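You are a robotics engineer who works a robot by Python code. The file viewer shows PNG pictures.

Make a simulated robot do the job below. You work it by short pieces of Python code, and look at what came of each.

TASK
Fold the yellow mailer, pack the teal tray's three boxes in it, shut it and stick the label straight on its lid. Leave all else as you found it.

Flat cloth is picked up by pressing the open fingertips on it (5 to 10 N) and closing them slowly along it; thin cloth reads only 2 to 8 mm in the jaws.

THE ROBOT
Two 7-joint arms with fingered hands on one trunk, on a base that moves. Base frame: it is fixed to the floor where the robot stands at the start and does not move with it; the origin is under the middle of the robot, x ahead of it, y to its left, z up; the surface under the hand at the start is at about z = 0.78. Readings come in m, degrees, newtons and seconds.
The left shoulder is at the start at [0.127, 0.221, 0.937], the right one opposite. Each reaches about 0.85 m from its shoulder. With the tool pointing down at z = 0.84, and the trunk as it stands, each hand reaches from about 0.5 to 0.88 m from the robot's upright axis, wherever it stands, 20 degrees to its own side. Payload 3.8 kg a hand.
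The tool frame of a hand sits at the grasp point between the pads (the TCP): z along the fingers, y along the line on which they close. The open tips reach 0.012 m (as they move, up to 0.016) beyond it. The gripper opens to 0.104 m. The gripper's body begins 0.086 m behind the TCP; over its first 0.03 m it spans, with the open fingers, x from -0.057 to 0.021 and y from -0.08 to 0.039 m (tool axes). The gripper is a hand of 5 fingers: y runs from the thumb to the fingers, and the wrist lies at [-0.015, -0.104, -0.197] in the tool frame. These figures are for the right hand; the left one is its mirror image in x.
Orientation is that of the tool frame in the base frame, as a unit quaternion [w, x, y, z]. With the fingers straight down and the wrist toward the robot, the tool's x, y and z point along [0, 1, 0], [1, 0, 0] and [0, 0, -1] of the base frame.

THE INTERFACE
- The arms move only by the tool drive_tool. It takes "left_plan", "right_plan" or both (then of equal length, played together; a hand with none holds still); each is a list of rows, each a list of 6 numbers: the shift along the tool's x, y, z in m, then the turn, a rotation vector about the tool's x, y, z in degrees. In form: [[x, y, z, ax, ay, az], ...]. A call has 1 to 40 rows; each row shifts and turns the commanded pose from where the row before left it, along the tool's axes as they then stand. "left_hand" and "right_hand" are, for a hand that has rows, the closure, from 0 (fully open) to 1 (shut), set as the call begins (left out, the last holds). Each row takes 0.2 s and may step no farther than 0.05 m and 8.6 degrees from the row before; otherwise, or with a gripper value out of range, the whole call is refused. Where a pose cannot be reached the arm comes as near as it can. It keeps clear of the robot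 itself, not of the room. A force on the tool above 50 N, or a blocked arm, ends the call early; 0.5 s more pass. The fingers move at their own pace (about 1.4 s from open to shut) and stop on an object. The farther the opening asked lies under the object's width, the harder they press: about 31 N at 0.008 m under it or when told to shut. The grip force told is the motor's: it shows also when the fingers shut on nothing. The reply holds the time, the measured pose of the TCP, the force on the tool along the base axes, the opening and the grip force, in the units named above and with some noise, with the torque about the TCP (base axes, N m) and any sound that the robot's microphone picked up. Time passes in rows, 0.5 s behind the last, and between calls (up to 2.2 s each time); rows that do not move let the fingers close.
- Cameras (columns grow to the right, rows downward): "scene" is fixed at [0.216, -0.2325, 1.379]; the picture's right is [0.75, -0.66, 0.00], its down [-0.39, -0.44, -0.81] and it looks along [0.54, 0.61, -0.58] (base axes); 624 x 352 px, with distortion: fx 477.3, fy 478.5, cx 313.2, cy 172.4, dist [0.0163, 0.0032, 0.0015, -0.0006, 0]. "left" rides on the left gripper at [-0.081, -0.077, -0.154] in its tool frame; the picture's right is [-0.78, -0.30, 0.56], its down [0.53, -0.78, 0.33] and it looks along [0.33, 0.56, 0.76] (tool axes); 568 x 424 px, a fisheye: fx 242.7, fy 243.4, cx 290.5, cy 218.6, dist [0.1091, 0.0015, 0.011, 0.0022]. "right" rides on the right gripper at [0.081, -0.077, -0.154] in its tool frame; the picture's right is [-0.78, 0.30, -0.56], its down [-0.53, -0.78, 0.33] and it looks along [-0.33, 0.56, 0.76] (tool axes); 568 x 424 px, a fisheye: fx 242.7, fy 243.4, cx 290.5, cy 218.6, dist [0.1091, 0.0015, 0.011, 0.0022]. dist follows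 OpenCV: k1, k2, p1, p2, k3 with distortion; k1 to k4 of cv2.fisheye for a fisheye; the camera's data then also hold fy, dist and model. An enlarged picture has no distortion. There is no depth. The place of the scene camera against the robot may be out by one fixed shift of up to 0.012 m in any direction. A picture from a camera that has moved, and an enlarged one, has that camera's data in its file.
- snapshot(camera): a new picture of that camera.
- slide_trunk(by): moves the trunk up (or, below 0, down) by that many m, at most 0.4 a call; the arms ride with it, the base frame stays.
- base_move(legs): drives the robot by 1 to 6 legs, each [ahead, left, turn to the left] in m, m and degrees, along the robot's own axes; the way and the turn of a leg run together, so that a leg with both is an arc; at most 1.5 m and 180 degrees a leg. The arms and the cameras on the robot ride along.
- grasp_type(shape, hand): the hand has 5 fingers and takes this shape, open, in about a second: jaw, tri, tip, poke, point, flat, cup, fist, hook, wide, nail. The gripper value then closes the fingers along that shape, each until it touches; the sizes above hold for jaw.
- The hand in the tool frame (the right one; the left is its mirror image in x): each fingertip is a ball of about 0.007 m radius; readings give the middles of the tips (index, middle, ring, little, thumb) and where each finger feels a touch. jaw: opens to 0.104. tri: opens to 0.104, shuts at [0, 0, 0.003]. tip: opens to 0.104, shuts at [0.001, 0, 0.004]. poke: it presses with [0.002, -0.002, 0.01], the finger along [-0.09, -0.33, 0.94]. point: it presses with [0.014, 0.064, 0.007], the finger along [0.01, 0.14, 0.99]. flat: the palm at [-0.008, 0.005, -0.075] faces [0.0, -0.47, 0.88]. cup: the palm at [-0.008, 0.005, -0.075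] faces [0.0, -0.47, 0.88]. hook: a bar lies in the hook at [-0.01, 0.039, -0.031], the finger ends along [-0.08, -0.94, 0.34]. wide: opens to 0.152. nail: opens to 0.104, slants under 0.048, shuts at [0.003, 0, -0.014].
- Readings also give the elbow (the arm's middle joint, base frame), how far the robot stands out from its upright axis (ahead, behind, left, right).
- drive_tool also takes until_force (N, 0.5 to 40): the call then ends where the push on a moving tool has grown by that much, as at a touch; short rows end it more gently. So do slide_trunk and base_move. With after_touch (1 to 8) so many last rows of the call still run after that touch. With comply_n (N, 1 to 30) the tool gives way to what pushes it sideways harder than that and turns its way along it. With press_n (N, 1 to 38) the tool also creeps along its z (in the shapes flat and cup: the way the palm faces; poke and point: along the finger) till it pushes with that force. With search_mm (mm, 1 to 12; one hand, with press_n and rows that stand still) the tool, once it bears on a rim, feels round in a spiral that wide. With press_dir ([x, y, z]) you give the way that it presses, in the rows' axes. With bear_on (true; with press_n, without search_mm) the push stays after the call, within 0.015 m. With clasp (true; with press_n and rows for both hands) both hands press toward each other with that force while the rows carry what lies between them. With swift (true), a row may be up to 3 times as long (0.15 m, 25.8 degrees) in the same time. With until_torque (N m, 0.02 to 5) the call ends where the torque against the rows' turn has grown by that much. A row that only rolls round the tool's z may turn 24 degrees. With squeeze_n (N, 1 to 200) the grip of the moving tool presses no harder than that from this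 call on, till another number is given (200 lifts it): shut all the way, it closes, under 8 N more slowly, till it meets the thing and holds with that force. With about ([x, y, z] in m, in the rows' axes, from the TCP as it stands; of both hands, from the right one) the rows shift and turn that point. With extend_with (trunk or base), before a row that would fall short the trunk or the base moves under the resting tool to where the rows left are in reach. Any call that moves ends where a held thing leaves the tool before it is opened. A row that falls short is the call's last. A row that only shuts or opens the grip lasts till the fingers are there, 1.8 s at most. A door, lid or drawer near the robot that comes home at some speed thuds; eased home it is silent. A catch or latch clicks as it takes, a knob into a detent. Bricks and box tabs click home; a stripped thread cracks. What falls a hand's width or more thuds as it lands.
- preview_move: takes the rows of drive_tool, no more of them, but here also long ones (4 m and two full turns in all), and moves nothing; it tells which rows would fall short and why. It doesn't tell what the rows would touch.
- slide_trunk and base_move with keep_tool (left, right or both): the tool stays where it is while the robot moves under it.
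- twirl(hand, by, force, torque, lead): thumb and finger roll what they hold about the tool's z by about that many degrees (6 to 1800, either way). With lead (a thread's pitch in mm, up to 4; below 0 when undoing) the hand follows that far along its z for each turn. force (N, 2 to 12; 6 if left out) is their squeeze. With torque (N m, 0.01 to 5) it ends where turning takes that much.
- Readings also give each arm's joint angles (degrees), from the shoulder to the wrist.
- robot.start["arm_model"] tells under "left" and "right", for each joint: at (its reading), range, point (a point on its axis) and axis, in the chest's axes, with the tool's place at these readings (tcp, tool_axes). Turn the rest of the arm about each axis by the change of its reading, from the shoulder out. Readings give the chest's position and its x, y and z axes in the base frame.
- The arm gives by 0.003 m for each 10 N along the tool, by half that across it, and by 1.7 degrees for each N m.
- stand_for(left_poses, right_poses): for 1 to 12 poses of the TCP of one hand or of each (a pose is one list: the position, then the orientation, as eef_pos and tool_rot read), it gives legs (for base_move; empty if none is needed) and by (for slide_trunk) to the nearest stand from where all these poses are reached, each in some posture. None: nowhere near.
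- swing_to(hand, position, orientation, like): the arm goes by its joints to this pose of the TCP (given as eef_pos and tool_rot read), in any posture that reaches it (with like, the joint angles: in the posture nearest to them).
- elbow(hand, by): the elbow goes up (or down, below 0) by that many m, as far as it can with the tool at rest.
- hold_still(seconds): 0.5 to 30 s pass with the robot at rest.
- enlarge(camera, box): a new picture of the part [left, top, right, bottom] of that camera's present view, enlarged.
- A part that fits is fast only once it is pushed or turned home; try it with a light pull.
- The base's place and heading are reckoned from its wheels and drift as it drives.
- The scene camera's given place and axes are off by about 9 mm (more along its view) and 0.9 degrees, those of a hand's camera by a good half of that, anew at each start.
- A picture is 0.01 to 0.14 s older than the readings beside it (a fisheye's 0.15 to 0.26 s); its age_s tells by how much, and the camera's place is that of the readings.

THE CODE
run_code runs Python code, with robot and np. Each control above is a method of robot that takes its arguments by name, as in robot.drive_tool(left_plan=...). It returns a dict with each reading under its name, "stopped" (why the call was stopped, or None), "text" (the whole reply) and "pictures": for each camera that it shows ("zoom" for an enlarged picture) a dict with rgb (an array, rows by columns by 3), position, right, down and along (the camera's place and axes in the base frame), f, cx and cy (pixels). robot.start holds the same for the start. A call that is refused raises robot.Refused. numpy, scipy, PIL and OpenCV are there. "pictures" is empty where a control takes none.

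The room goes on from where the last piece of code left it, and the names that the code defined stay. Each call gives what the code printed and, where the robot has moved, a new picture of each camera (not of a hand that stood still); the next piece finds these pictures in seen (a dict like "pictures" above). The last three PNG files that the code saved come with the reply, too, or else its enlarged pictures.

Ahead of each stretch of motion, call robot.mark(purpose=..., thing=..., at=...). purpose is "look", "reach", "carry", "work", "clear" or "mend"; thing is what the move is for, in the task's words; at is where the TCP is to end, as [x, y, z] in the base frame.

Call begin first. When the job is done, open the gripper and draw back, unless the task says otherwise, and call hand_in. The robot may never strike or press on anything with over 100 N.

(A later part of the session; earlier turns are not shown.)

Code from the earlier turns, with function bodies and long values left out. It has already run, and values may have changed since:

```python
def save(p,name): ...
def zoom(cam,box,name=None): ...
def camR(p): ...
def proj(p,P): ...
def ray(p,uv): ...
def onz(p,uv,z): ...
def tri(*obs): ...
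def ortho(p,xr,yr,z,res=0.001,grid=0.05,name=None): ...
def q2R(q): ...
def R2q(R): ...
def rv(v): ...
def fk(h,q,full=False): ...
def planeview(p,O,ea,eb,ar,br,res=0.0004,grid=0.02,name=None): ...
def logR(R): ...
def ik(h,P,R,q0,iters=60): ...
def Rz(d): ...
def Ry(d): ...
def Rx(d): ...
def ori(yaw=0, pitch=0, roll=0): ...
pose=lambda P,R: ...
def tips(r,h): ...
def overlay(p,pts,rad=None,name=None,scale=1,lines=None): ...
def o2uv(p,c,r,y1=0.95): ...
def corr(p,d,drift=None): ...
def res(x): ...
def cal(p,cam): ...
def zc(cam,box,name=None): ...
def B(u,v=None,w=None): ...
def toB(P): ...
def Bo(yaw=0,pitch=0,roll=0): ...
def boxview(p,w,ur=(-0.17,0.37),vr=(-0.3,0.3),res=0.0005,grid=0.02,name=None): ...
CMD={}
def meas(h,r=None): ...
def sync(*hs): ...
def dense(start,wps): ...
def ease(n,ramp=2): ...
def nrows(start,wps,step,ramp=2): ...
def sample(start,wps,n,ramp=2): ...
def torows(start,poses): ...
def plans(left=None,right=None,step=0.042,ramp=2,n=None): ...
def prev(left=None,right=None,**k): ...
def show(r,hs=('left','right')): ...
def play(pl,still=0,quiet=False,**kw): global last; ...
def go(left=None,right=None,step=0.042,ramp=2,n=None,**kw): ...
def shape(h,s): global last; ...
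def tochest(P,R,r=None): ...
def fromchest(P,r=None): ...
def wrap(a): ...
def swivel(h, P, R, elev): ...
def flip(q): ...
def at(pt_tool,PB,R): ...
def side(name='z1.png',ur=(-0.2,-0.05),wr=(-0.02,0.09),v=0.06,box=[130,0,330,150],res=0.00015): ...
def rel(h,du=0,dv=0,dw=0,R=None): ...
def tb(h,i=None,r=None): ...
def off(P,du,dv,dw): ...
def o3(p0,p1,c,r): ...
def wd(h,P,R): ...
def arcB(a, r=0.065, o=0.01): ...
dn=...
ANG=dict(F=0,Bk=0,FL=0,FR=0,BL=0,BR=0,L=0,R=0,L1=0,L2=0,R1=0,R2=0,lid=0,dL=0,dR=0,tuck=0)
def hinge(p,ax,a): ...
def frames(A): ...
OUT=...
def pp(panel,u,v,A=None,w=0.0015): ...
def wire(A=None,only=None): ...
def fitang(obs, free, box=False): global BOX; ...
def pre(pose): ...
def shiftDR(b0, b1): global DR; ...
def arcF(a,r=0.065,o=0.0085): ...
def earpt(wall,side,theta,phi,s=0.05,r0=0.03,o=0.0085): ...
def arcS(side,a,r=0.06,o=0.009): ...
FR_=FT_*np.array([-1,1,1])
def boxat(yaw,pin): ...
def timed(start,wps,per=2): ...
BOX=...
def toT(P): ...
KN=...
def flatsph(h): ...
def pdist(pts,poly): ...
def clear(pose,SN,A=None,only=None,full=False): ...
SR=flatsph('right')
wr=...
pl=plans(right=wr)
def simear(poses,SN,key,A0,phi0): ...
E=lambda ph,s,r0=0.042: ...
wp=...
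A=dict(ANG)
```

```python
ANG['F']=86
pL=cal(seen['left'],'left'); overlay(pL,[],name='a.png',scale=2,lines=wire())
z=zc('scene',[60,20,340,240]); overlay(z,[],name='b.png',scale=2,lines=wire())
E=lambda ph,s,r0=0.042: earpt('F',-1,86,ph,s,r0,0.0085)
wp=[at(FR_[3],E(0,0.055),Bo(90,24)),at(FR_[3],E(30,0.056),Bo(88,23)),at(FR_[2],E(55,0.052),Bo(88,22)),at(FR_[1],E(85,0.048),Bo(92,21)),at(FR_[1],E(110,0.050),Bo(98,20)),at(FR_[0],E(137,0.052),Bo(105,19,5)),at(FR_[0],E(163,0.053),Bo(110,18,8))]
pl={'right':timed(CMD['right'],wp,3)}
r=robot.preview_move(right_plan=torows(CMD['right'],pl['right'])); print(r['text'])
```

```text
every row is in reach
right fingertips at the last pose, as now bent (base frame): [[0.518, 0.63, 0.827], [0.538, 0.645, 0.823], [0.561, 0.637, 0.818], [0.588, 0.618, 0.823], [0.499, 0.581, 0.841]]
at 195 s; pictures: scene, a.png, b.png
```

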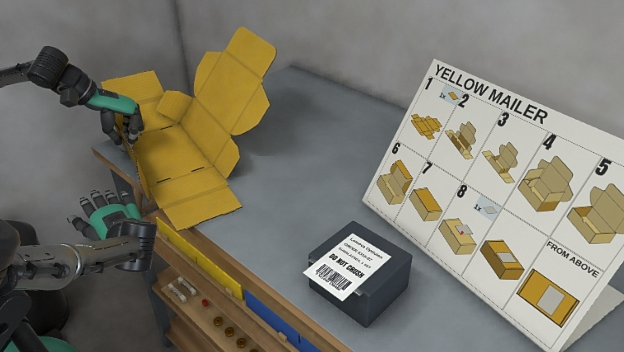

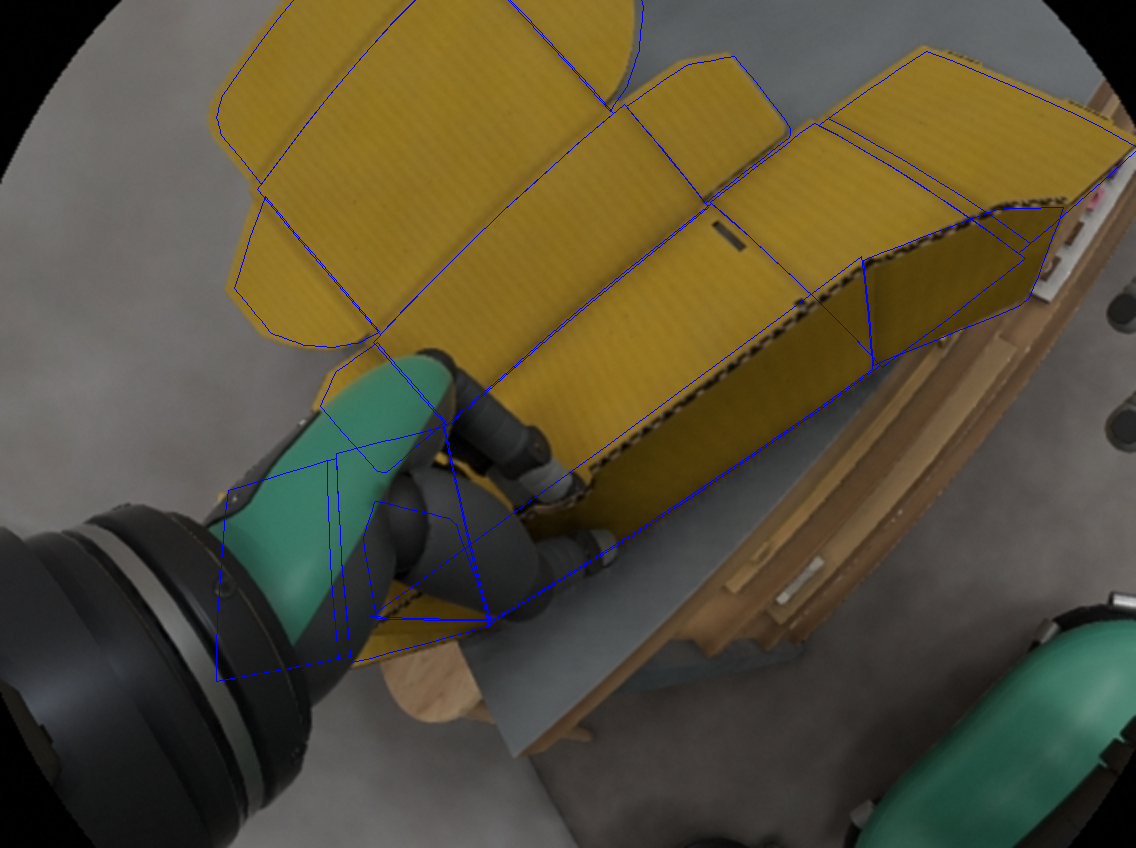

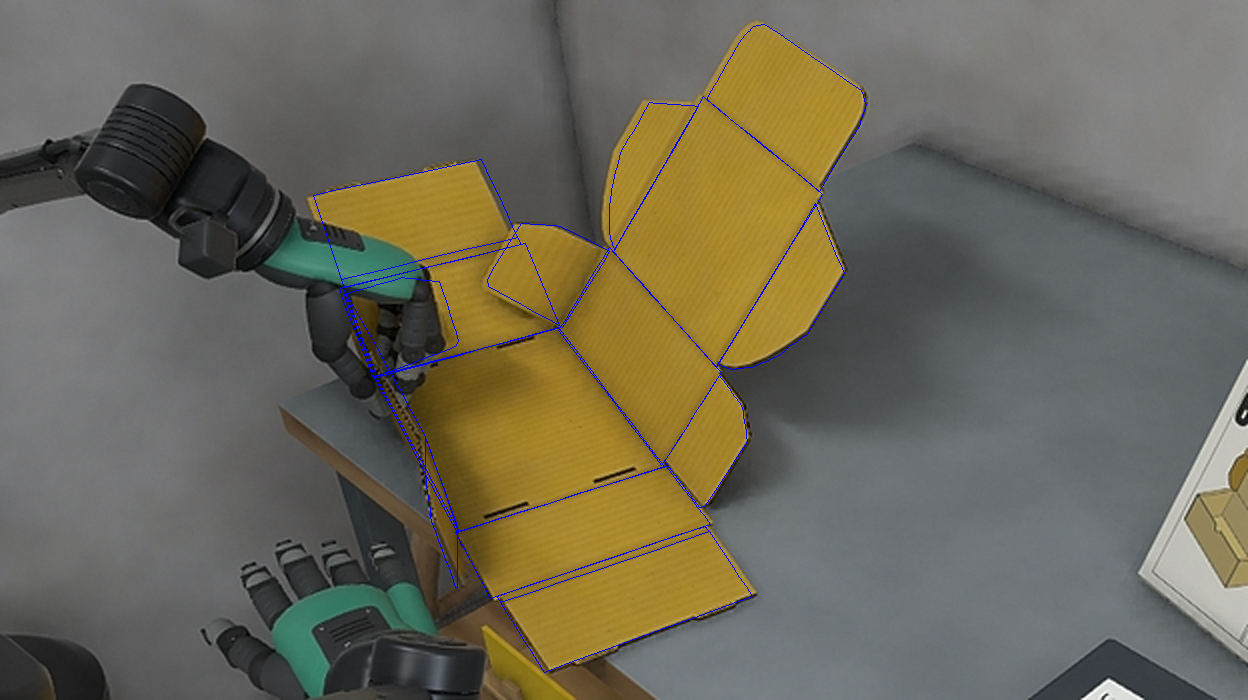

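```python
robot.mark(purpose='work',thing='yellow mailer: fold the front right ear in',at=[float(x) for x in wp[-1][0]])
r=play({'right':pl['right'][:12]},until_force=6); show(r,('left',)); print(tb('right'))
```

```text
t 201.9 stopped: None
  > left_touch: [[-0.0067, -0.005, 0.0024], [0.011, -0.0062, 0.001], [0.0264, -0.0079, -0.0011], -, [-0.0046, -0.0078, 0.0012]]
  > right_touch: [-, [-0.0149, 0.1154, -0.0191], -, -, -]
  > right joints allow a turn about the tool's z of: [30.0, -140.0]
  right B [-0.0342 -0.2154 -0.0083] F(B) [-0.7 -1.1 -0.2] w 0.0 g 0.0 q [42.5, 79.5, -52.9, 106.5, 137.1, -46.8, -85.1] err [ 0.6 -0.   0.4] 0.5
t 201.9 stopped: None
  > left_touch: [[-0.0067, -0.005, 0.0024], [0.011, -0.0062, 0.001], [0.0264, -0.0079, -0.0011], -, [-0.0046, -0.0078, 0.0012]]
  > right_touch: [-, [-0.0149, 0.1154, -0.0191], -, -, -]
  > right joints allow a turn about the tool's z of: [30.0, -140.0]
  left B [-0.0667  0.0227  0.0345] F(B) [-0.5 -1.  16.3] w 0.0 g 28.1 q [60.9, 32.8, -62.3, 120.3, 30.9, -85.2, 51.6] err [ 1.4 -2.2 -0.5] 0.3
[[-0.05   -0.135   0.0482]
 [-0.0273 -0.1222  0.0486]
 [-0.0059 -0.1331  0.0439]
 [ 0.0188 -0.1561  0.0526]
 [-0.0755 -0.1814  0.0562]]
at 202 s; pictures: scene, right
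```

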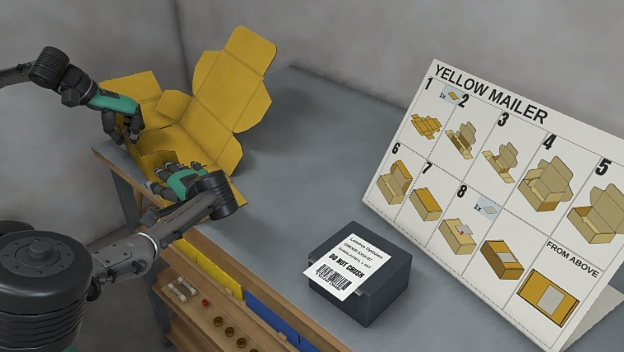

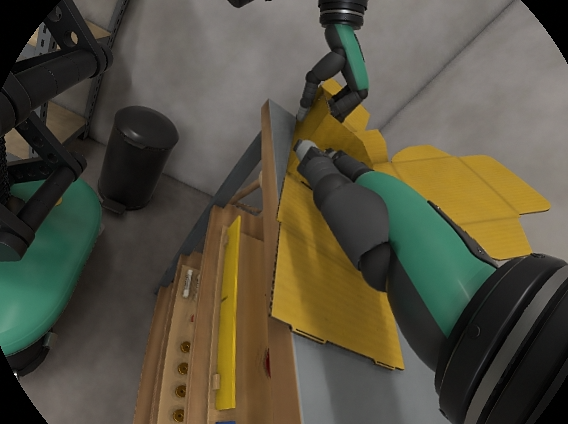

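```python
ANG['FR']=85
pL=cal(robot.snapshot(camera='left')['pictures']['left'],'left'); overlay(pL,[],name='a.png',scale=2,lines=wire())
z=zc('scene',[60,20,340,240]); overlay(z,[],name='b.png',scale=2,lines=wire())
```

```text
at 202 s; pictures: a.png, b.png
```

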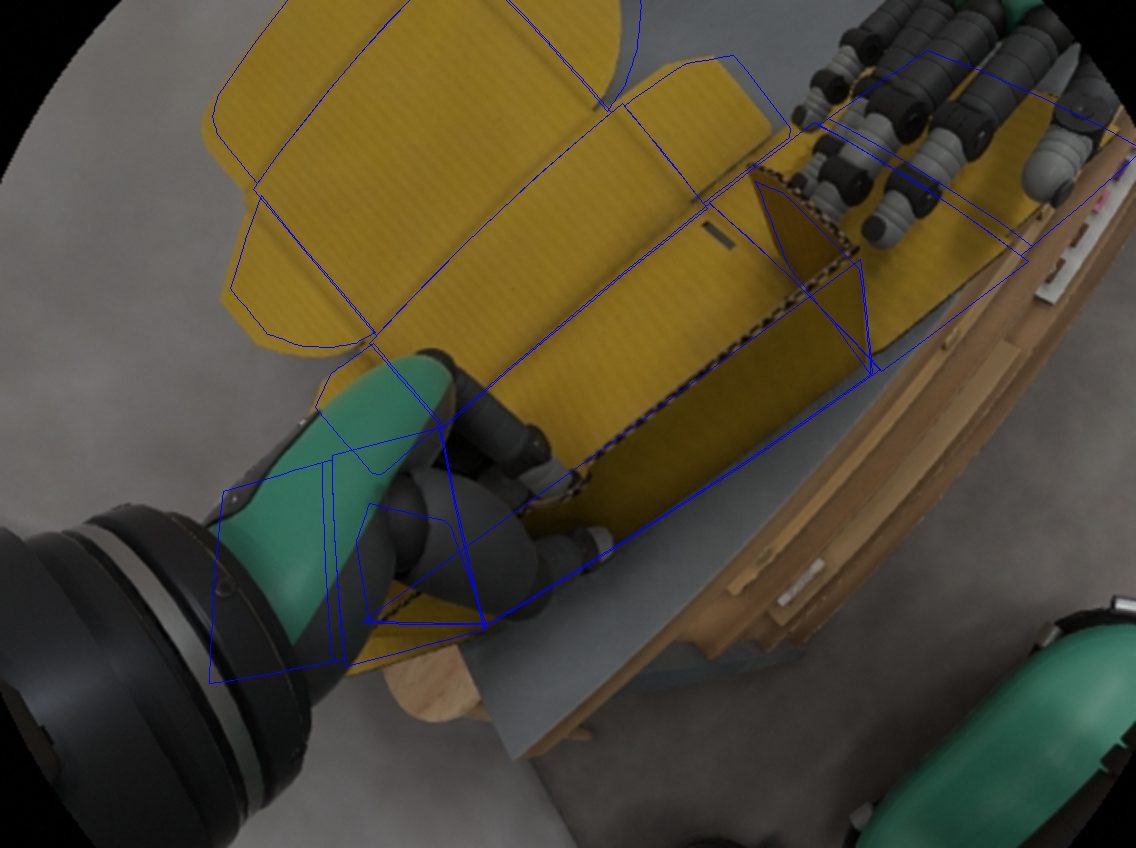

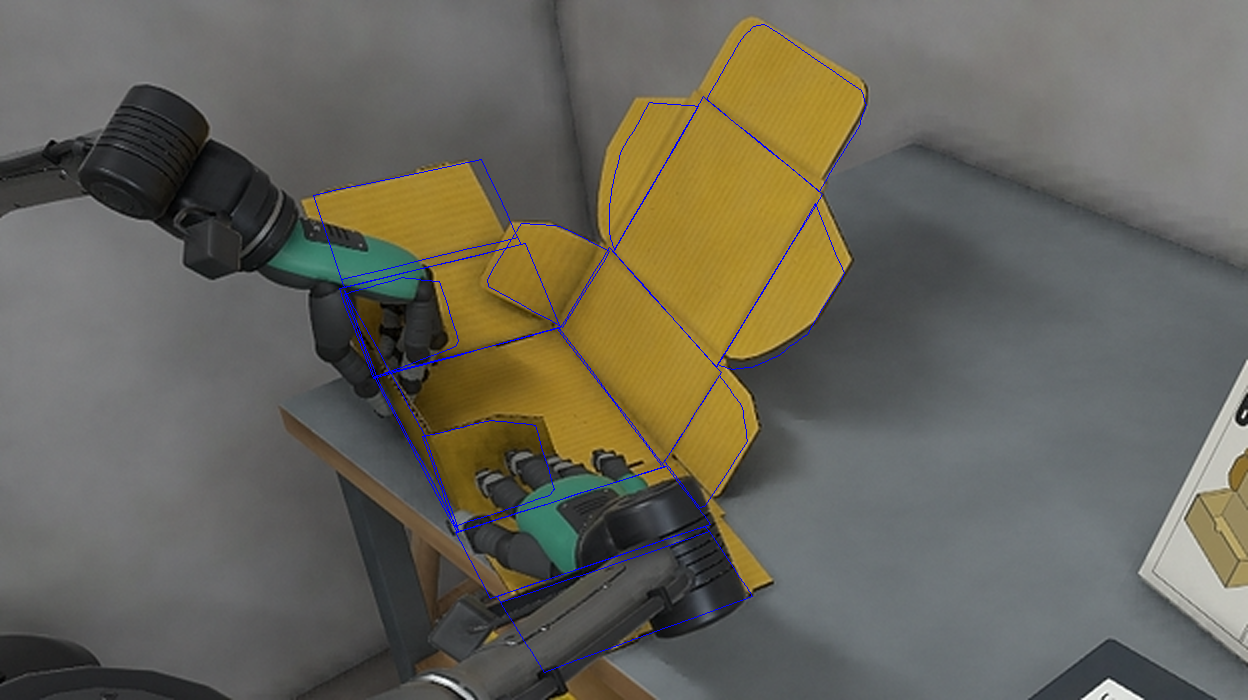

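```python
print(OUT['R2'],OUT['L2'],OUT['dR'],OUT['lid'],OUT['tuck'],OUT['R'],OUT['R1'])
h2=lambda x,y:((x+0.5)/2-0.5,(y+0.5)/2-0.5)
hw=abs(OUT['R2'][0][0])
obs=[(z,h2(773,583),'R2',hw,-273),(z,h2(468,162),'L2',hw,273),(z,h2(303,201),'L2',-hw,273),(z,h2(823,182),'lid',288,-102),(z,h2(695,94),'lid',288,102),(z,h2(675,455),'base',71.5,-112),(z,h2(557,326),'base',71.5,112),(pL,h2(693,202),'base',71.5,-112),(pL,h2(610,104),'lid',149,-105),(z,h2(540,418),'FR',-131,-177),(pL,h2(750,168),'FR',-131,-177),(pL,h2(857,252),'F',-149,-110)]
fitang(obs,['L','Bk','FR','F'],box=True); print(BOX)
overlay(pL,[],name='a.png',scale=2,lines=wire());overlay(z,[],name='b.png',scale=2,lines=wire())
print(tb('right'),tb('left'))
```

```text
[(-68.5, -198), (-65.5, -273), (65.5, -273), (68.5, -198)] [(-68.5, 198), (-65.5, 273), (65.5, 273), (68.5, 198)] [(151, -101), (156, -118), (168, -137), (186, -155), (211, -170), (257, -170), (280, -101)] [(149, -102), (288, -102), (288, 102), (149, 102)] [(288, -97), (340, -97), (353, -91), (359, -78), (359, 78), (353, 91), (340, 97), (288, 97)] [(-72.5, -113), (-72.5, -191), (72.5, -191), (72.5, -113)] [(-68.5, -191), (-68.5, -198), (68.5, -198), (68.5, -191)]
{'L': 35.7, 'Bk': 49.7, 'FR': 84.1, 'F': 82.3} [ 3.1091 -0.2209  2.4695] res mm [1.9 5.1 2.  1.8 1.9 3.5 1.3 2.2 6.  0.5 0.3 1.6]
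{'c': array([0.5835, 0.6784, 0.78  ]), 'yaw': np.float64(-8.288642767552023)}
[[-0.0589 -0.133   0.0482]
 [-0.0357 -0.1212  0.0486]
 [-0.0148 -0.133   0.0439]
 [ 0.009  -0.157   0.0526]
 [-0.0863 -0.1782  0.0562]] [[-0.0701  0.0191  0.0312]
 [-0.0699  0.0378  0.0343]
 [-0.0691  0.0529  0.0363]
 [-0.0639  0.0671  0.0464]
 [-0.0814  0.0214  0.0323]]
at 202 s; pictures: a.png, b.png
```

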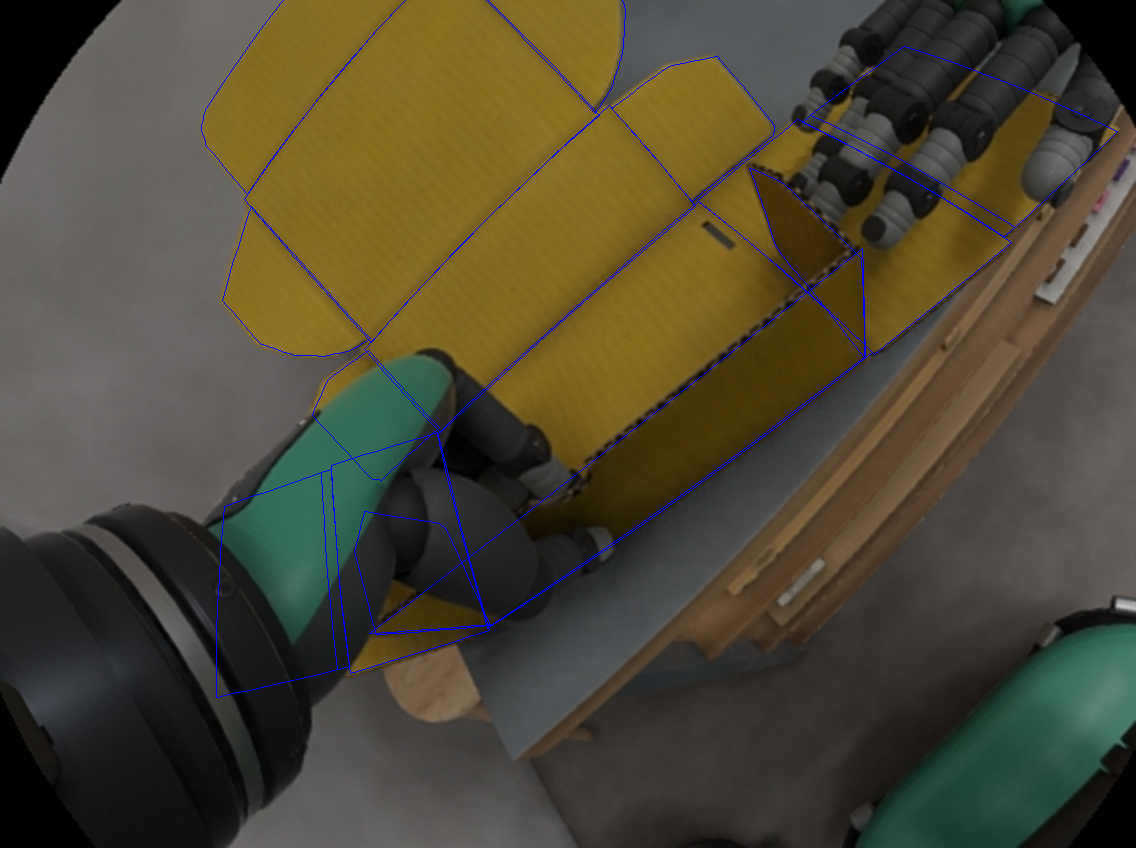

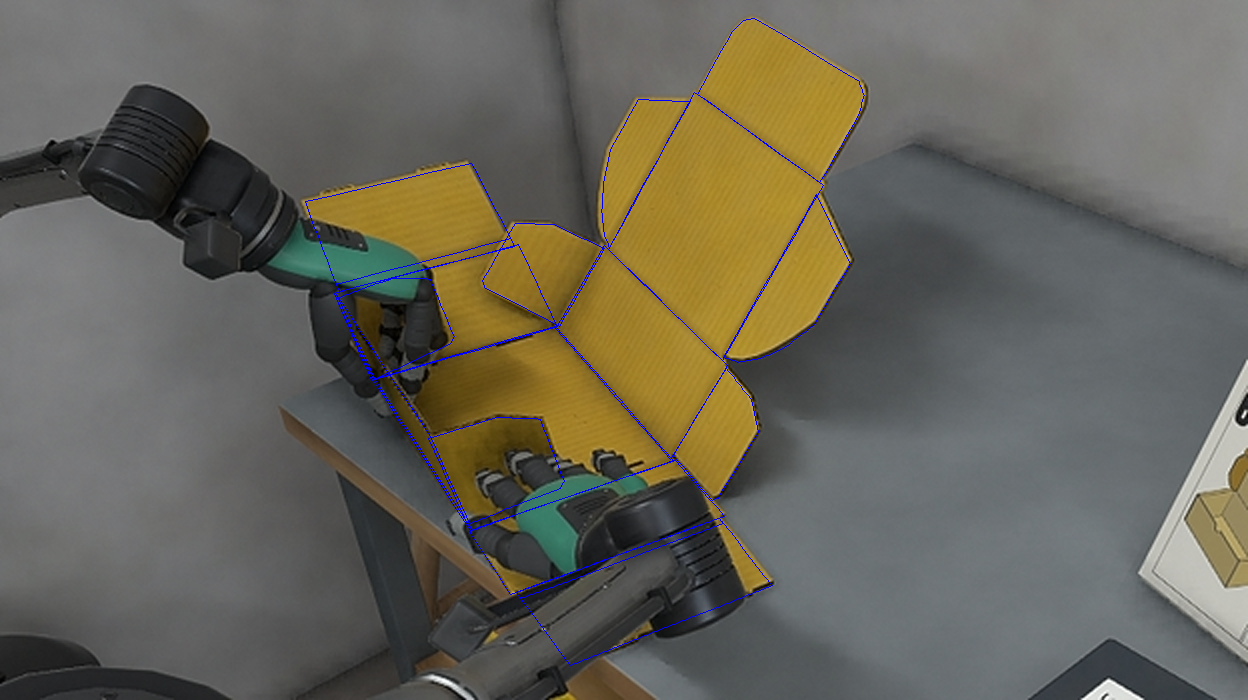

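```python
E=lambda ph,s,r0=0.044: earpt('F',-1,83,ph,s,r0,0.0085)
wp=[at(FR_[1],E(110,0.050),Bo(97,20)),at(FR_[0],E(137,0.051),Bo(105,18,5)),at(FR_[0],E(168,0.053),Bo(112,16,8))]
A=dict(ANG); A['F']=83
simear(timed(CMD['right'],wp,3),SR,'FR',A,80)
print()
EB=lambda th,ph,s,r0=0.042: earpt('B',-1,th,ph,s,r0,0.0085)
wa=[at(FR_[0],(-0.02,-0.13,0.052),Bo(104,16,4)),at(FR_[0],(0.04,-0.200,0.048),Bo(100,16,0)),at(FR_[0],(0.105,-0.205,0.034),Bo(100,14,-5)),at(FR_[0],(0.116,-0.166,0.028),Bo(100,14,-5))]
A['FR']=85
for p in sample(wp[-1],wa,12): print(np.round(toB(p[0]),3),wd('right',*p),clear(p,SR,A),'low',np.round((p[0]+SR[0][:,:3]@p[1].T)[:,2]-SR[0][:,3]-0.78,3).min())
wb=[at(FR_[0],EB(54,5,0.053),Bo(100,14,-3)),at(FR_[0],EB(57,38,0.051),Bo(96,15,5)),at(FR_[1],EB(55,72,0.049),Bo(88,16,15)),at(FR_[1],EB(50,105,0.050),Bo(78,16,25)),at(FR_[2],EB(46,138,0.050),Bo(66,16,30)),at(FR_[2],EB(44,165,0.052),Bo(52,14,30))]
for th in (44,50,57):
    A['Bk']=th; print(th); simear(timed(wa[-1],wb,2),SR,'BR',A,0)
```

```text
[-0.04  -0.208 -0.007] wd 0.429 phi 96 (0.1, 'M0', [-113, -153, -8]) other ('F', 20.0, 'I0')
[-0.033 -0.201 -0.005] wd 0.44 phi 104 (0.0, 'M0', [-114, -156, -8]) other ('F', 19.5, 'I0')
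[-0.026 -0.195 -0.003] wd 0.45 phi 110 (-0.5, 'M0', [-115, -160, -7]) other ('F', 20.9, 'I0')
[-0.02  -0.182 -0.002] wd 0.464 phi 122 (-0.4, 'M0', [-114, -167, -7]) other ('F', 24.1, 'I0')
[-0.014 -0.169 -0.001] wd 0.479 phi 131 (0.2, 'M0', [-113, -176, -8]) other ('F', 26.7, 'T0')
[-0.008 -0.156 -0.   ] wd 0.494 phi 137 (-0.5, 'I0', [-115, -161, -7]) other ('F', 23.2, 'T0')
[-0.012 -0.149 -0.   ] wd 0.497 phi 148 (-0.4, 'I0', [-115, -160, -7]) other ('F', 16.0, 'T0')
[-0.017 -0.142 -0.   ] wd 0.5 phi 159 (0.0, 'I0', [-115, -161, -8]) other ('F', 9.3, 'T0')
[-0.021 -0.135 -0.   ] wd 0.503 phi 168 (-0.5, 'I0', [-115, -163, -7]) other ('F', 3.9, 'T0')

[-0.019 -0.145  0.001] 0.502 ('FR', -7.0, 'I6', [-126, -156, -2]) low 0.037
[-0.013 -0.163  0.002] 0.5 ('FR', -6.5, 'M5', [-121, -175, 5]) low 0.04
[-0.001 -0.189  0.004] 0.5 ('FR', -5.8, 'I0', [-116, -155, 5]) low 0.042
[ 0.012 -0.214  0.005] 0.505 ('FR', 4.5, 'M0', [-112, -189, 1]) low 0.043
[ 0.026 -0.239  0.004] 0.517 ('FR', 29.2, 'M0', [-109, -206, -22]) low 0.043
[ 0.043 -0.262  0.003] 0.532 ('BR', 19.3, 'L0', [123, -189, 27]) low 0.042
[ 0.065 -0.28   0.001] 0.551 ('BR', 17.2, 'R0', [116, -189, 24]) low 0.041
[ 0.093 -0.285 -0.002] 0.572 ('BR', 10.0, 'R0', [131, -195, 2]) low 0.036
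[ 0.121 -0.287 -0.006] 0.594 ('BR', 5.3, 'M0', [126, -189, -5]) low 0.03
[ 0.143 -0.275 -0.011] 0.61 ('BR', 12.7, 'I0', [121, -194, -11]) low 0.024
[ 0.146 -0.257 -0.013] 0.61 ('BR', 6.9, 'I0', [121, -175, -14]) low 0.022
[ 0.146 -0.247 -0.015] 0.609 ('BR', 7.1, 'I1', [123, -175, -15]) low 0.021
44
[ 0.137 -0.246 -0.012] wd 0.602 phi 5 (-0.3, 'I1', [120, -173, -7]) other ('dR', 30.2, 'R0')
[ 0.128 -0.245 -0.01 ] wd 0.595 phi 13 (-0.4, 'I0', [114, -163, -7]) other ('dR', 26.7, 'R0')
[ 0.109 -0.242 -0.003] wd 0.582 phi 30 (-0.5, 'I0', [110, -162, -7]) other ('dR', 22.4, 'R0')
[ 0.09  -0.239  0.004] wd 0.568 phi 46 (0.2, 'M0', [121, -144, -8]) other ('dR', 23.0, 'L0')
[ 0.062 -0.234  0.011] wd 0.544 phi 65 (0.1, 'M0', [113, -153, -8]) other ('dR', 29.1, 'L0')
[ 0.034 -0.229  0.018] wd 0.519 phi 75 (0.2, 'M0', [104, -165, -8]) other ('Bk', 39.4, 'R0')
[ 0.022 -0.212  0.023] wd 0.505 phi 90 (-0.2, 'M0', [107, -163, -7]) other ('Bk', 32.2, 'R0')
[ 0.011 -0.194  0.028] wd 0.491 phi 104 (-0.4, 'M0', [108, -164, -7]) other ('Bk', 28.4, 'R0')
[-0.    -0.165  0.031] wd 0.467 phi 124 (-0.5, 'M0', [109, -172, -7]) other ('Bk', 22.2, 'L0')
[-0.012 -0.135  0.034] wd 0.443 phi 137 (-0.3, 'R0', [112, -161, -7]) other ('Bk', 21.0, 'L0')
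[-0.01  -0.117  0.028] wd 0.427 phi 152 (-0.4, 'R0', [113, -160, -7]) other ('Bk', 13.4, 'L0')
[-0.008 -0.099  0.023] wd 0.412 phi 165 (-0.5, 'R0', [114, -162, -7]) other ('Bk', 6.8, 'L0')
50
[ 0.137 -0.246 -0.012] wd 0.602 phi 1 (0.4, 'I1', [120, -173, -8]) other ('dR', 35.7, 'M0')
[ 0.128 -0.245 -0.01 ] wd 0.595 phi 9 (0.3, 'I0', [114, -163, -8]) other ('Bk', 31.7, 'M0')
[ 0.109 -0.242 -0.003] wd 0.582 phi 26 (-0.4, 'I0', [112, -161, -7]) other ('Bk', 25.7, 'M0')
[ 0.09  -0.239  0.004] wd 0.568 phi 43 (0.3, 'I0', [110, -163, -8]) other ('Bk', 24.4, 'M0')
[ 0.062 -0.234  0.011] wd 0.544 phi 62 (-0.0, 'M0', [116, -149, -7]) other ('dR', 29.4, 'L0')
[ 0.034 -0.229  0.018] wd 0.519 phi 74 (0.2, 'M0', [110, -162, -8]) other ('Bk', 36.2, 'R0')
[ 0.022 -0.212  0.023] wd 0.505 phi 90 (-0.2, 'M0', [112, -159, -7]) other ('Bk', 28.2, 'R0')
[ 0.011 -0.194  0.028] wd 0.491 phi 105 (-0.5, 'M0', [113, -160, -7]) other ('Bk', 23.8, 'R0')
[-0.    -0.165  0.031] wd 0.467 phi 127 (0.2, 'M0', [114, -168, -8]) other ('Bk', 18.0, 'L0')
[-0.012 -0.135  0.034] wd 0.443 phi 141 (-0.2, 'R0', [116, -158, -7]) other ('Bk', 16.1, 'L0')
[-0.01  -0.117  0.028] wd 0.427 phi 157 (-0.3, 'R0', [116, -157, -7]) other ('Bk', 8.7, 'L0')
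[-0.008 -0.099  0.023] wd 0.412 phi 171 (-0.4, 'L0', [115, -128, -7]) other ('Bk', 2.3, 'L0')
57
[ 0.137 -0.246 -0.012] wd 0.602 phi 0 (5.1, 'I1', [118, -173, -13]) other ('R2', 37.0, 'T0')
[ 0.128 -0.245 -0.01 ] wd 0.595 phi 3 (-0.2, 'I0', [113, -163, -7]) other ('R', 32.9, 'I0')
[ 0.109 -0.242 -0.003] wd 0.582 phi 21 (-0.2, 'I0', [114, -160, -7]) other ('Bk', 26.3, 'M0')
[ 0.09  -0.239  0.004] wd 0.568 phi 38 (-0.5, 'I0', [113, -161, -7]) other ('Bk', 22.8, 'M0')
[ 0.062 -0.234  0.011] wd 0.544 phi 57 (-0.4, 'M0', [120, -145, -7]) other ('Bk', 27.4, 'M0')
[ 0.034 -0.229  0.018] wd 0.519 phi 72 (-0.0, 'M0', [115, -158, -7]) other ('Bk', 32.8, 'R0')
[ 0.022 -0.212  0.023] wd 0.505 phi 90 (-0.2, 'M0', [118, -154, -7]) other ('Bk', 23.6, 'R0')
[ 0.011 -0.194  0.028] wd 0.491 phi 107 (-0.4, 'M0', [119, -154, -7]) other ('Bk', 18.1, 'R0')
[-0.    -0.165  0.031] wd 0.467 phi 130 (-0.4, 'M0', [120, -164, -7]) other ('Bk', 13.7, 'L0')
[-0.012 -0.135  0.034] wd 0.443 phi 147 (-0.1, 'R0', [120, -153, -7]) other ('Bk', 10.0, 'L0')
[-0.01  -0.117  0.028] wd 0.427 phi 164 (-0.1, 'L0', [119, -122, -7]) other ('Bk', 2.9, 'L0')
[-0.008 -0.099  0.023] wd 0.412 phi 178 (-3.6, 'L0', [116, -127, -4]) other ('Bk', -3.0, 'L0')
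at 202 s; pictures: none, as the robot has not moved
```

```python
wa=[at(FR_[0],(-0.025,-0.135,0.052),Bo(104,16,4)),at(FR_[0],(0.035,-0.203,0.048),Bo(97,16,0)),at(FR_[0],(0.105,-0.207,0.034),Bo(94,14,-5)),at(FR_[0],(0.118,-0.166,0.028),Bo(94,14,-5))]
p1=timed(CMD['right'],wp,3); p2=sample(wp[-1],wa,12)
r=robot.preview_move(right_plan=torows(CMD['right'],p1+p2)); print(r['text'])
if 'every row' in r['text']:
    robot.mark(purpose='work',thing='yellow mailer: fold the front right ear in',at=[float(x) for x in wp[-1][0]])
    r=play({'right':p1},still=1); show(r,('left',)); print(tb('right'))
    if not r['stopped'] and np.linalg.norm(r['right_ft_force'])<8:
        robot.mark(purpose='reach',thing='yellow mailer: back right ear',at=[float(x) for x in wa[-1][0]])
        r=play({'right':p2}); show(r,('left',)); print(tb('right'))
```

```text
every row is in reach
right fingertips at the last pose, as now bent (base frame): [[0.676, 0.501, 0.809], [0.7, 0.512, 0.81], [0.72, 0.498, 0.809], [0.741, 0.474, 0.822], [0.645, 0.459, 0.82]]
t 204.4 stopped: None
  > left_touch: [[-0.006, -0.0048, 0.003], [0.0098, -0.0063, 0.0019], [0.027, -0.0082, -0.0011], -, [-0.0032, -0.0076, 0.0006]]
  > right_touch: [[0.0168, 0.1052, -0.024], -, -, -, -]
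  > right joints allow a turn about the tool's z of: [220.0, -110.0]
  right B [-0.0201 -0.134  -0.0013] F(B) [ 1.2  0.1 -1. ] w 0.0962 g 0.0 q [63.0, 49.9, -58.4, 82.9, 119.6, -77.9, -75.1] err [ 1.2  1.5 -0.9] 0.7
t 204.4 stopped: None
  > left_touch: [[-0.006, -0.0048, 0.003], [0.0098, -0.0063, 0.0019], [0.027, -0.0082, -0.0011], -, [-0.0032, -0.0076, 0.0006]]
  > right_touch: [[0.0168, 0.1052, -0.024], -, -, -, -]
  > right joints allow a turn about the tool's z of: [220.0, -110.0]
  left B [-0.069   0.0253  0.0343] F(B) [-2.6 -1.1 16.2] w 0.0005 g 27.8 q [60.9, 32.8, -62.4, 120.3, 30.9, -85.2, 51.7] err [ 1.1 -2.2 -0.7] 0.5
[[-0.0568 -0.0563  0.0515]
 [-0.0414 -0.0383  0.0457]
 [-0.0172 -0.0406  0.0401]
 [ 0.0142 -0.0529  0.0466]
 [-0.0643 -0.1081  0.065 ]]
t 207.2 stopped: None
  > left_touch: [[-0.0052, -0.004, 0.0027], [0.0106, -0.0063, 0.0007], [0.0251, -0.0081, -0.0012], -, [-0.0034, -0.0082, 0.0009]]
  > right joints allow a turn about the tool's z of: [60.0, -20.0]
  right B [ 0.1394 -0.2481 -0.0149] F(B) [-0.9 -0.3 -0.3] w 0.0 g 0.1 q [69.9, 45.5, -54.2, 48.9, 117.6, -77.4, -94.0] err [-0.2  1.9 -0.4] 0.7
t 207.2 stopped: None
  > left_touch: [[-0.0052, -0.004, 0.0027], [0.0106, -0.0063, 0.0007], [0.0251, -0.0081, -0.0012], -, [-0.0034, -0.0082, 0.0009]]
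  > right joints allow a turn about the tool's z of: [60.0, -20.0]
  left B [-0.069   0.025   0.0344] F(B) [-1.8 -1.  15.8] w 0.0 g 28.2 q [61.1, 32.7, -62.2, 120.5, 31.1, -85.4, 51.6] err [ 1.1 -2.5 -0.6] 0.3
[[ 0.119  -0.1651  0.026 ]
 [ 0.1381 -0.1496  0.0311]
 [ 0.1611 -0.1593  0.0307]
 [ 0.185  -0.1805  0.0433]
 [ 0.0915 -0.2086  0.0414]]
at 207 s; pictures: scene, right
```

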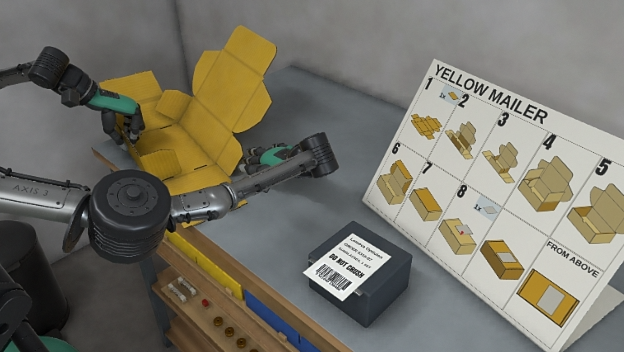

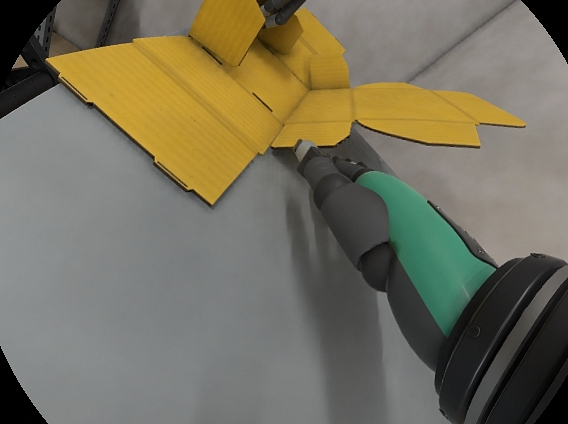

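```python
pL=cal(robot.snapshot(camera='left')['pictures']['left'],'left'); overlay(pL,[],name='a.png',scale=2,lines=wire())
z=zc('scene',[60,20,340,240]); overlay(z,[],name='b.png',scale=2,lines=wire())
pR=cal(seen['right'],'right'); overlay(pR,[],name='c.png',scale=2,lines=wire())
```

```text
at 207 s; pictures: a.png, b.png, c.png
```

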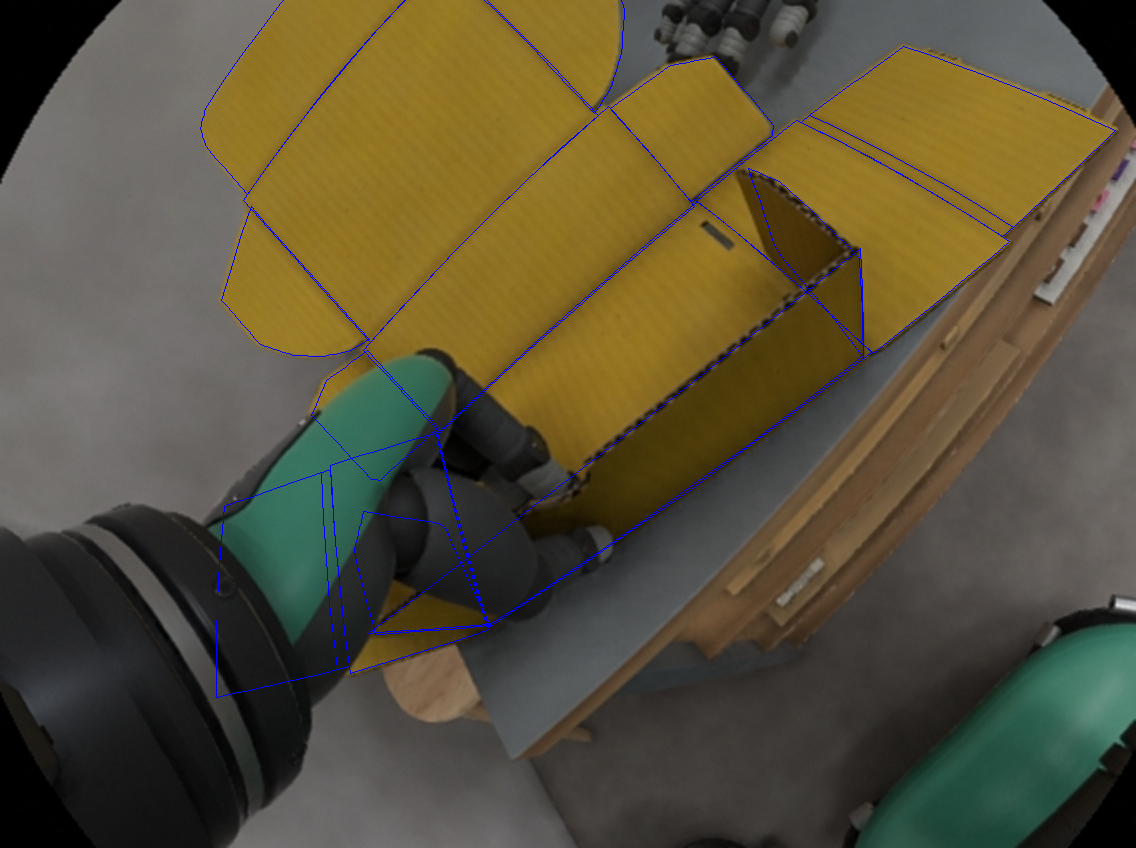

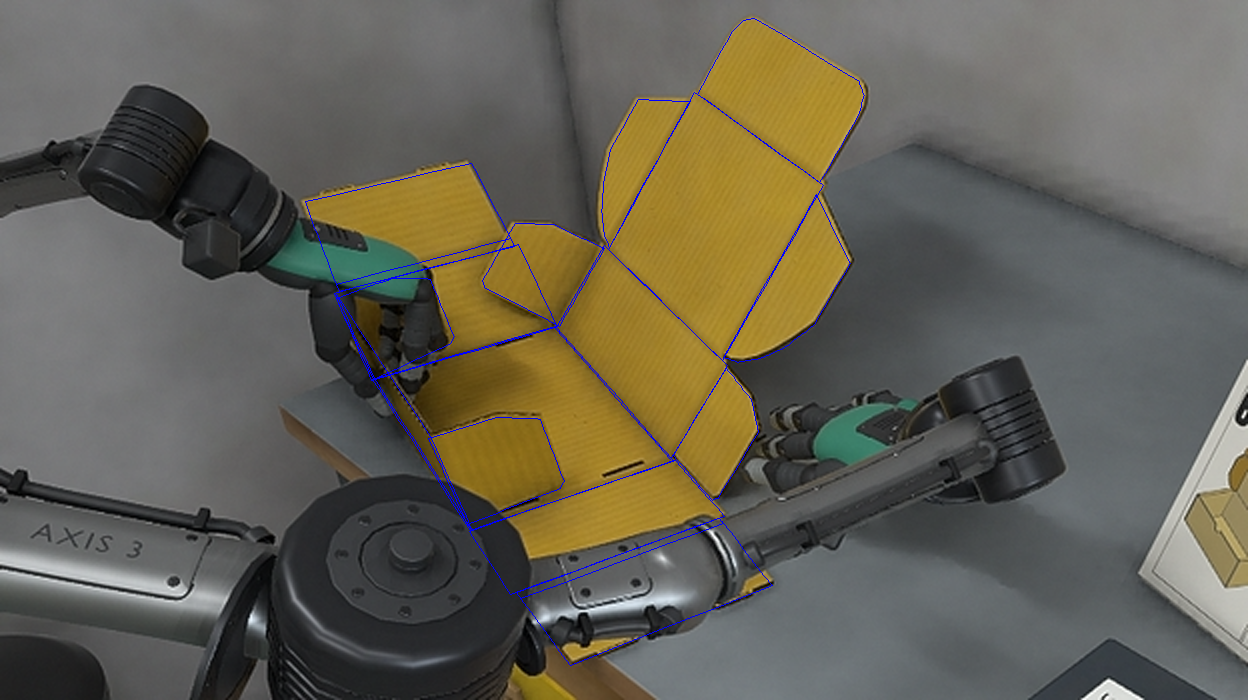

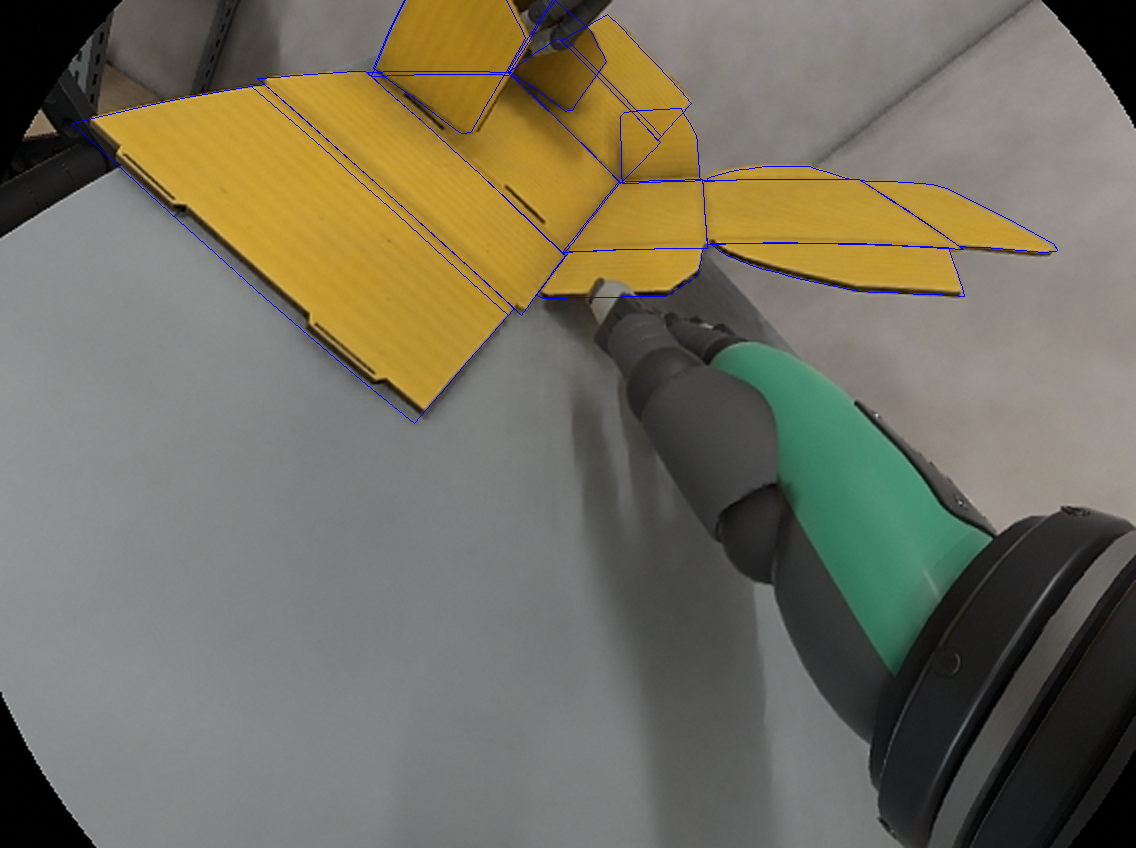

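```python
ANG['FR']=88
wb=[at(FR_[0],EB(54,5,0.053),Bo(96,14,-3)),at(FR_[0],EB(57,38,0.050),Bo(95,15,5)),at(FR_[1],EB(55,72,0.047),Bo(88,16,15)),at(FR_[1],EB(50,105,0.048),Bo(78,16,25)),at(FR_[2],EB(46,138,0.049),Bo(66,16,30)),at(FR_[2],EB(44,166,0.052),Bo(52,14,30))]
p1=timed(CMD['right'],wb,3)
r=robot.preview_move(right_plan=torows(CMD['right'],p1)); print(r['text'])
if 'every row' in r['text']:
    robot.mark(purpose='work',thing='yellow mailer: fold the back right ear in',at=[float(x) for x in wb[-1][0]])
    r=play({'right':p1[:12]}); show(r,('left',)); print(tb('right'))
```

```text
every row is in reach
right fingertips at the last pose, as now bent (base frame): [[0.63, 0.634, 0.843], [0.654, 0.63, 0.836], [0.658, 0.609, 0.822], [0.659, 0.575, 0.82], [0.589, 0.617, 0.873]]
t 210.1 stopped: None
  > left_touch: [[-0.0044, -0.0042, 0.0025], [0.01, -0.006, 0.0018], [0.0265, -0.008, 0.0005], -, [-0.0034, -0.0079, 0.0013]]
  > right_touch: [-, [-0.0103, 0.1134, -0.0178], -, -, -]
  > right joints allow a turn about the tool's z of: [230.0, -70.0]
  right B [ 0.0129 -0.1922  0.0252] F(B) [ 0.2 -1.   0.2] w 0.0959 g 0.1 q [58.2, 63.2, -54.5, 86.3, 128.1, -64.7, -50.1] err [ 0.5  2.2 -1.4] 0.5
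t 210.1 stopped: None
  > left_touch: [[-0.0044, -0.0042, 0.0025], [0.01, -0.006, 0.0018], [0.0265, -0.008, 0.0005], -, [-0.0034, -0.0079, 0.0013]]
  > right_touch: [-, [-0.0103, 0.1134, -0.0178], -, -, -]
  > right joints allow a turn about the tool's z of: [230.0, -70.0]
  left B [-0.0686  0.0251  0.0343] F(B) [-1.  -1.9 15.7] w 0.0 g 28.4 q [61.0, 32.7, -62.3, 120.3, 30.8, -85.3, 51.6] err [ 1.5 -2.4 -0.7] 0.3
[[ 0.0403 -0.11    0.076 ]
 [ 0.0618 -0.104   0.0637]
 [ 0.0777 -0.1183  0.0527]
 [ 0.0977 -0.1462  0.052 ]
 [ 0.0112 -0.1495  0.0972]]
at 210 s; pictures: scene, right
```

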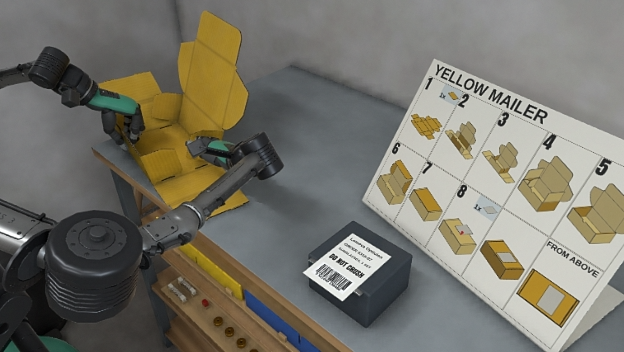

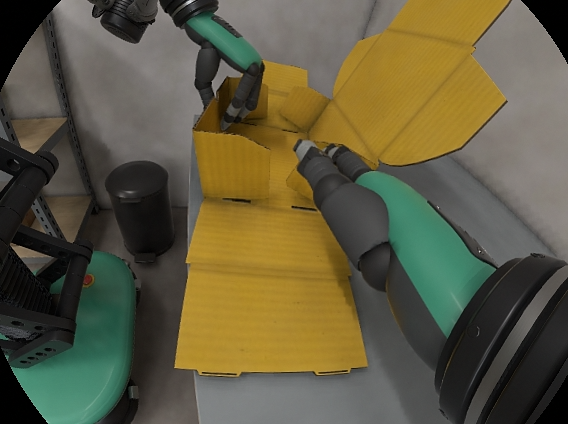

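```python
ANG['BR']=105; ANG['Bk']=62
pL=cal(robot.snapshot(camera='left')['pictures']['left'],'left'); overlay(pL,[],name='a.png',scale=2,lines=wire())
z=zc('scene',[60,0,340,240]); overlay(z,[],name='b.png',scale=2,lines=wire())
pR=cal(seen['right'],'right'); overlay(pR,[],name='c.png',scale=2,lines=wire())
```

```text
at 210 s; pictures: a.png, b.png, c.png
```

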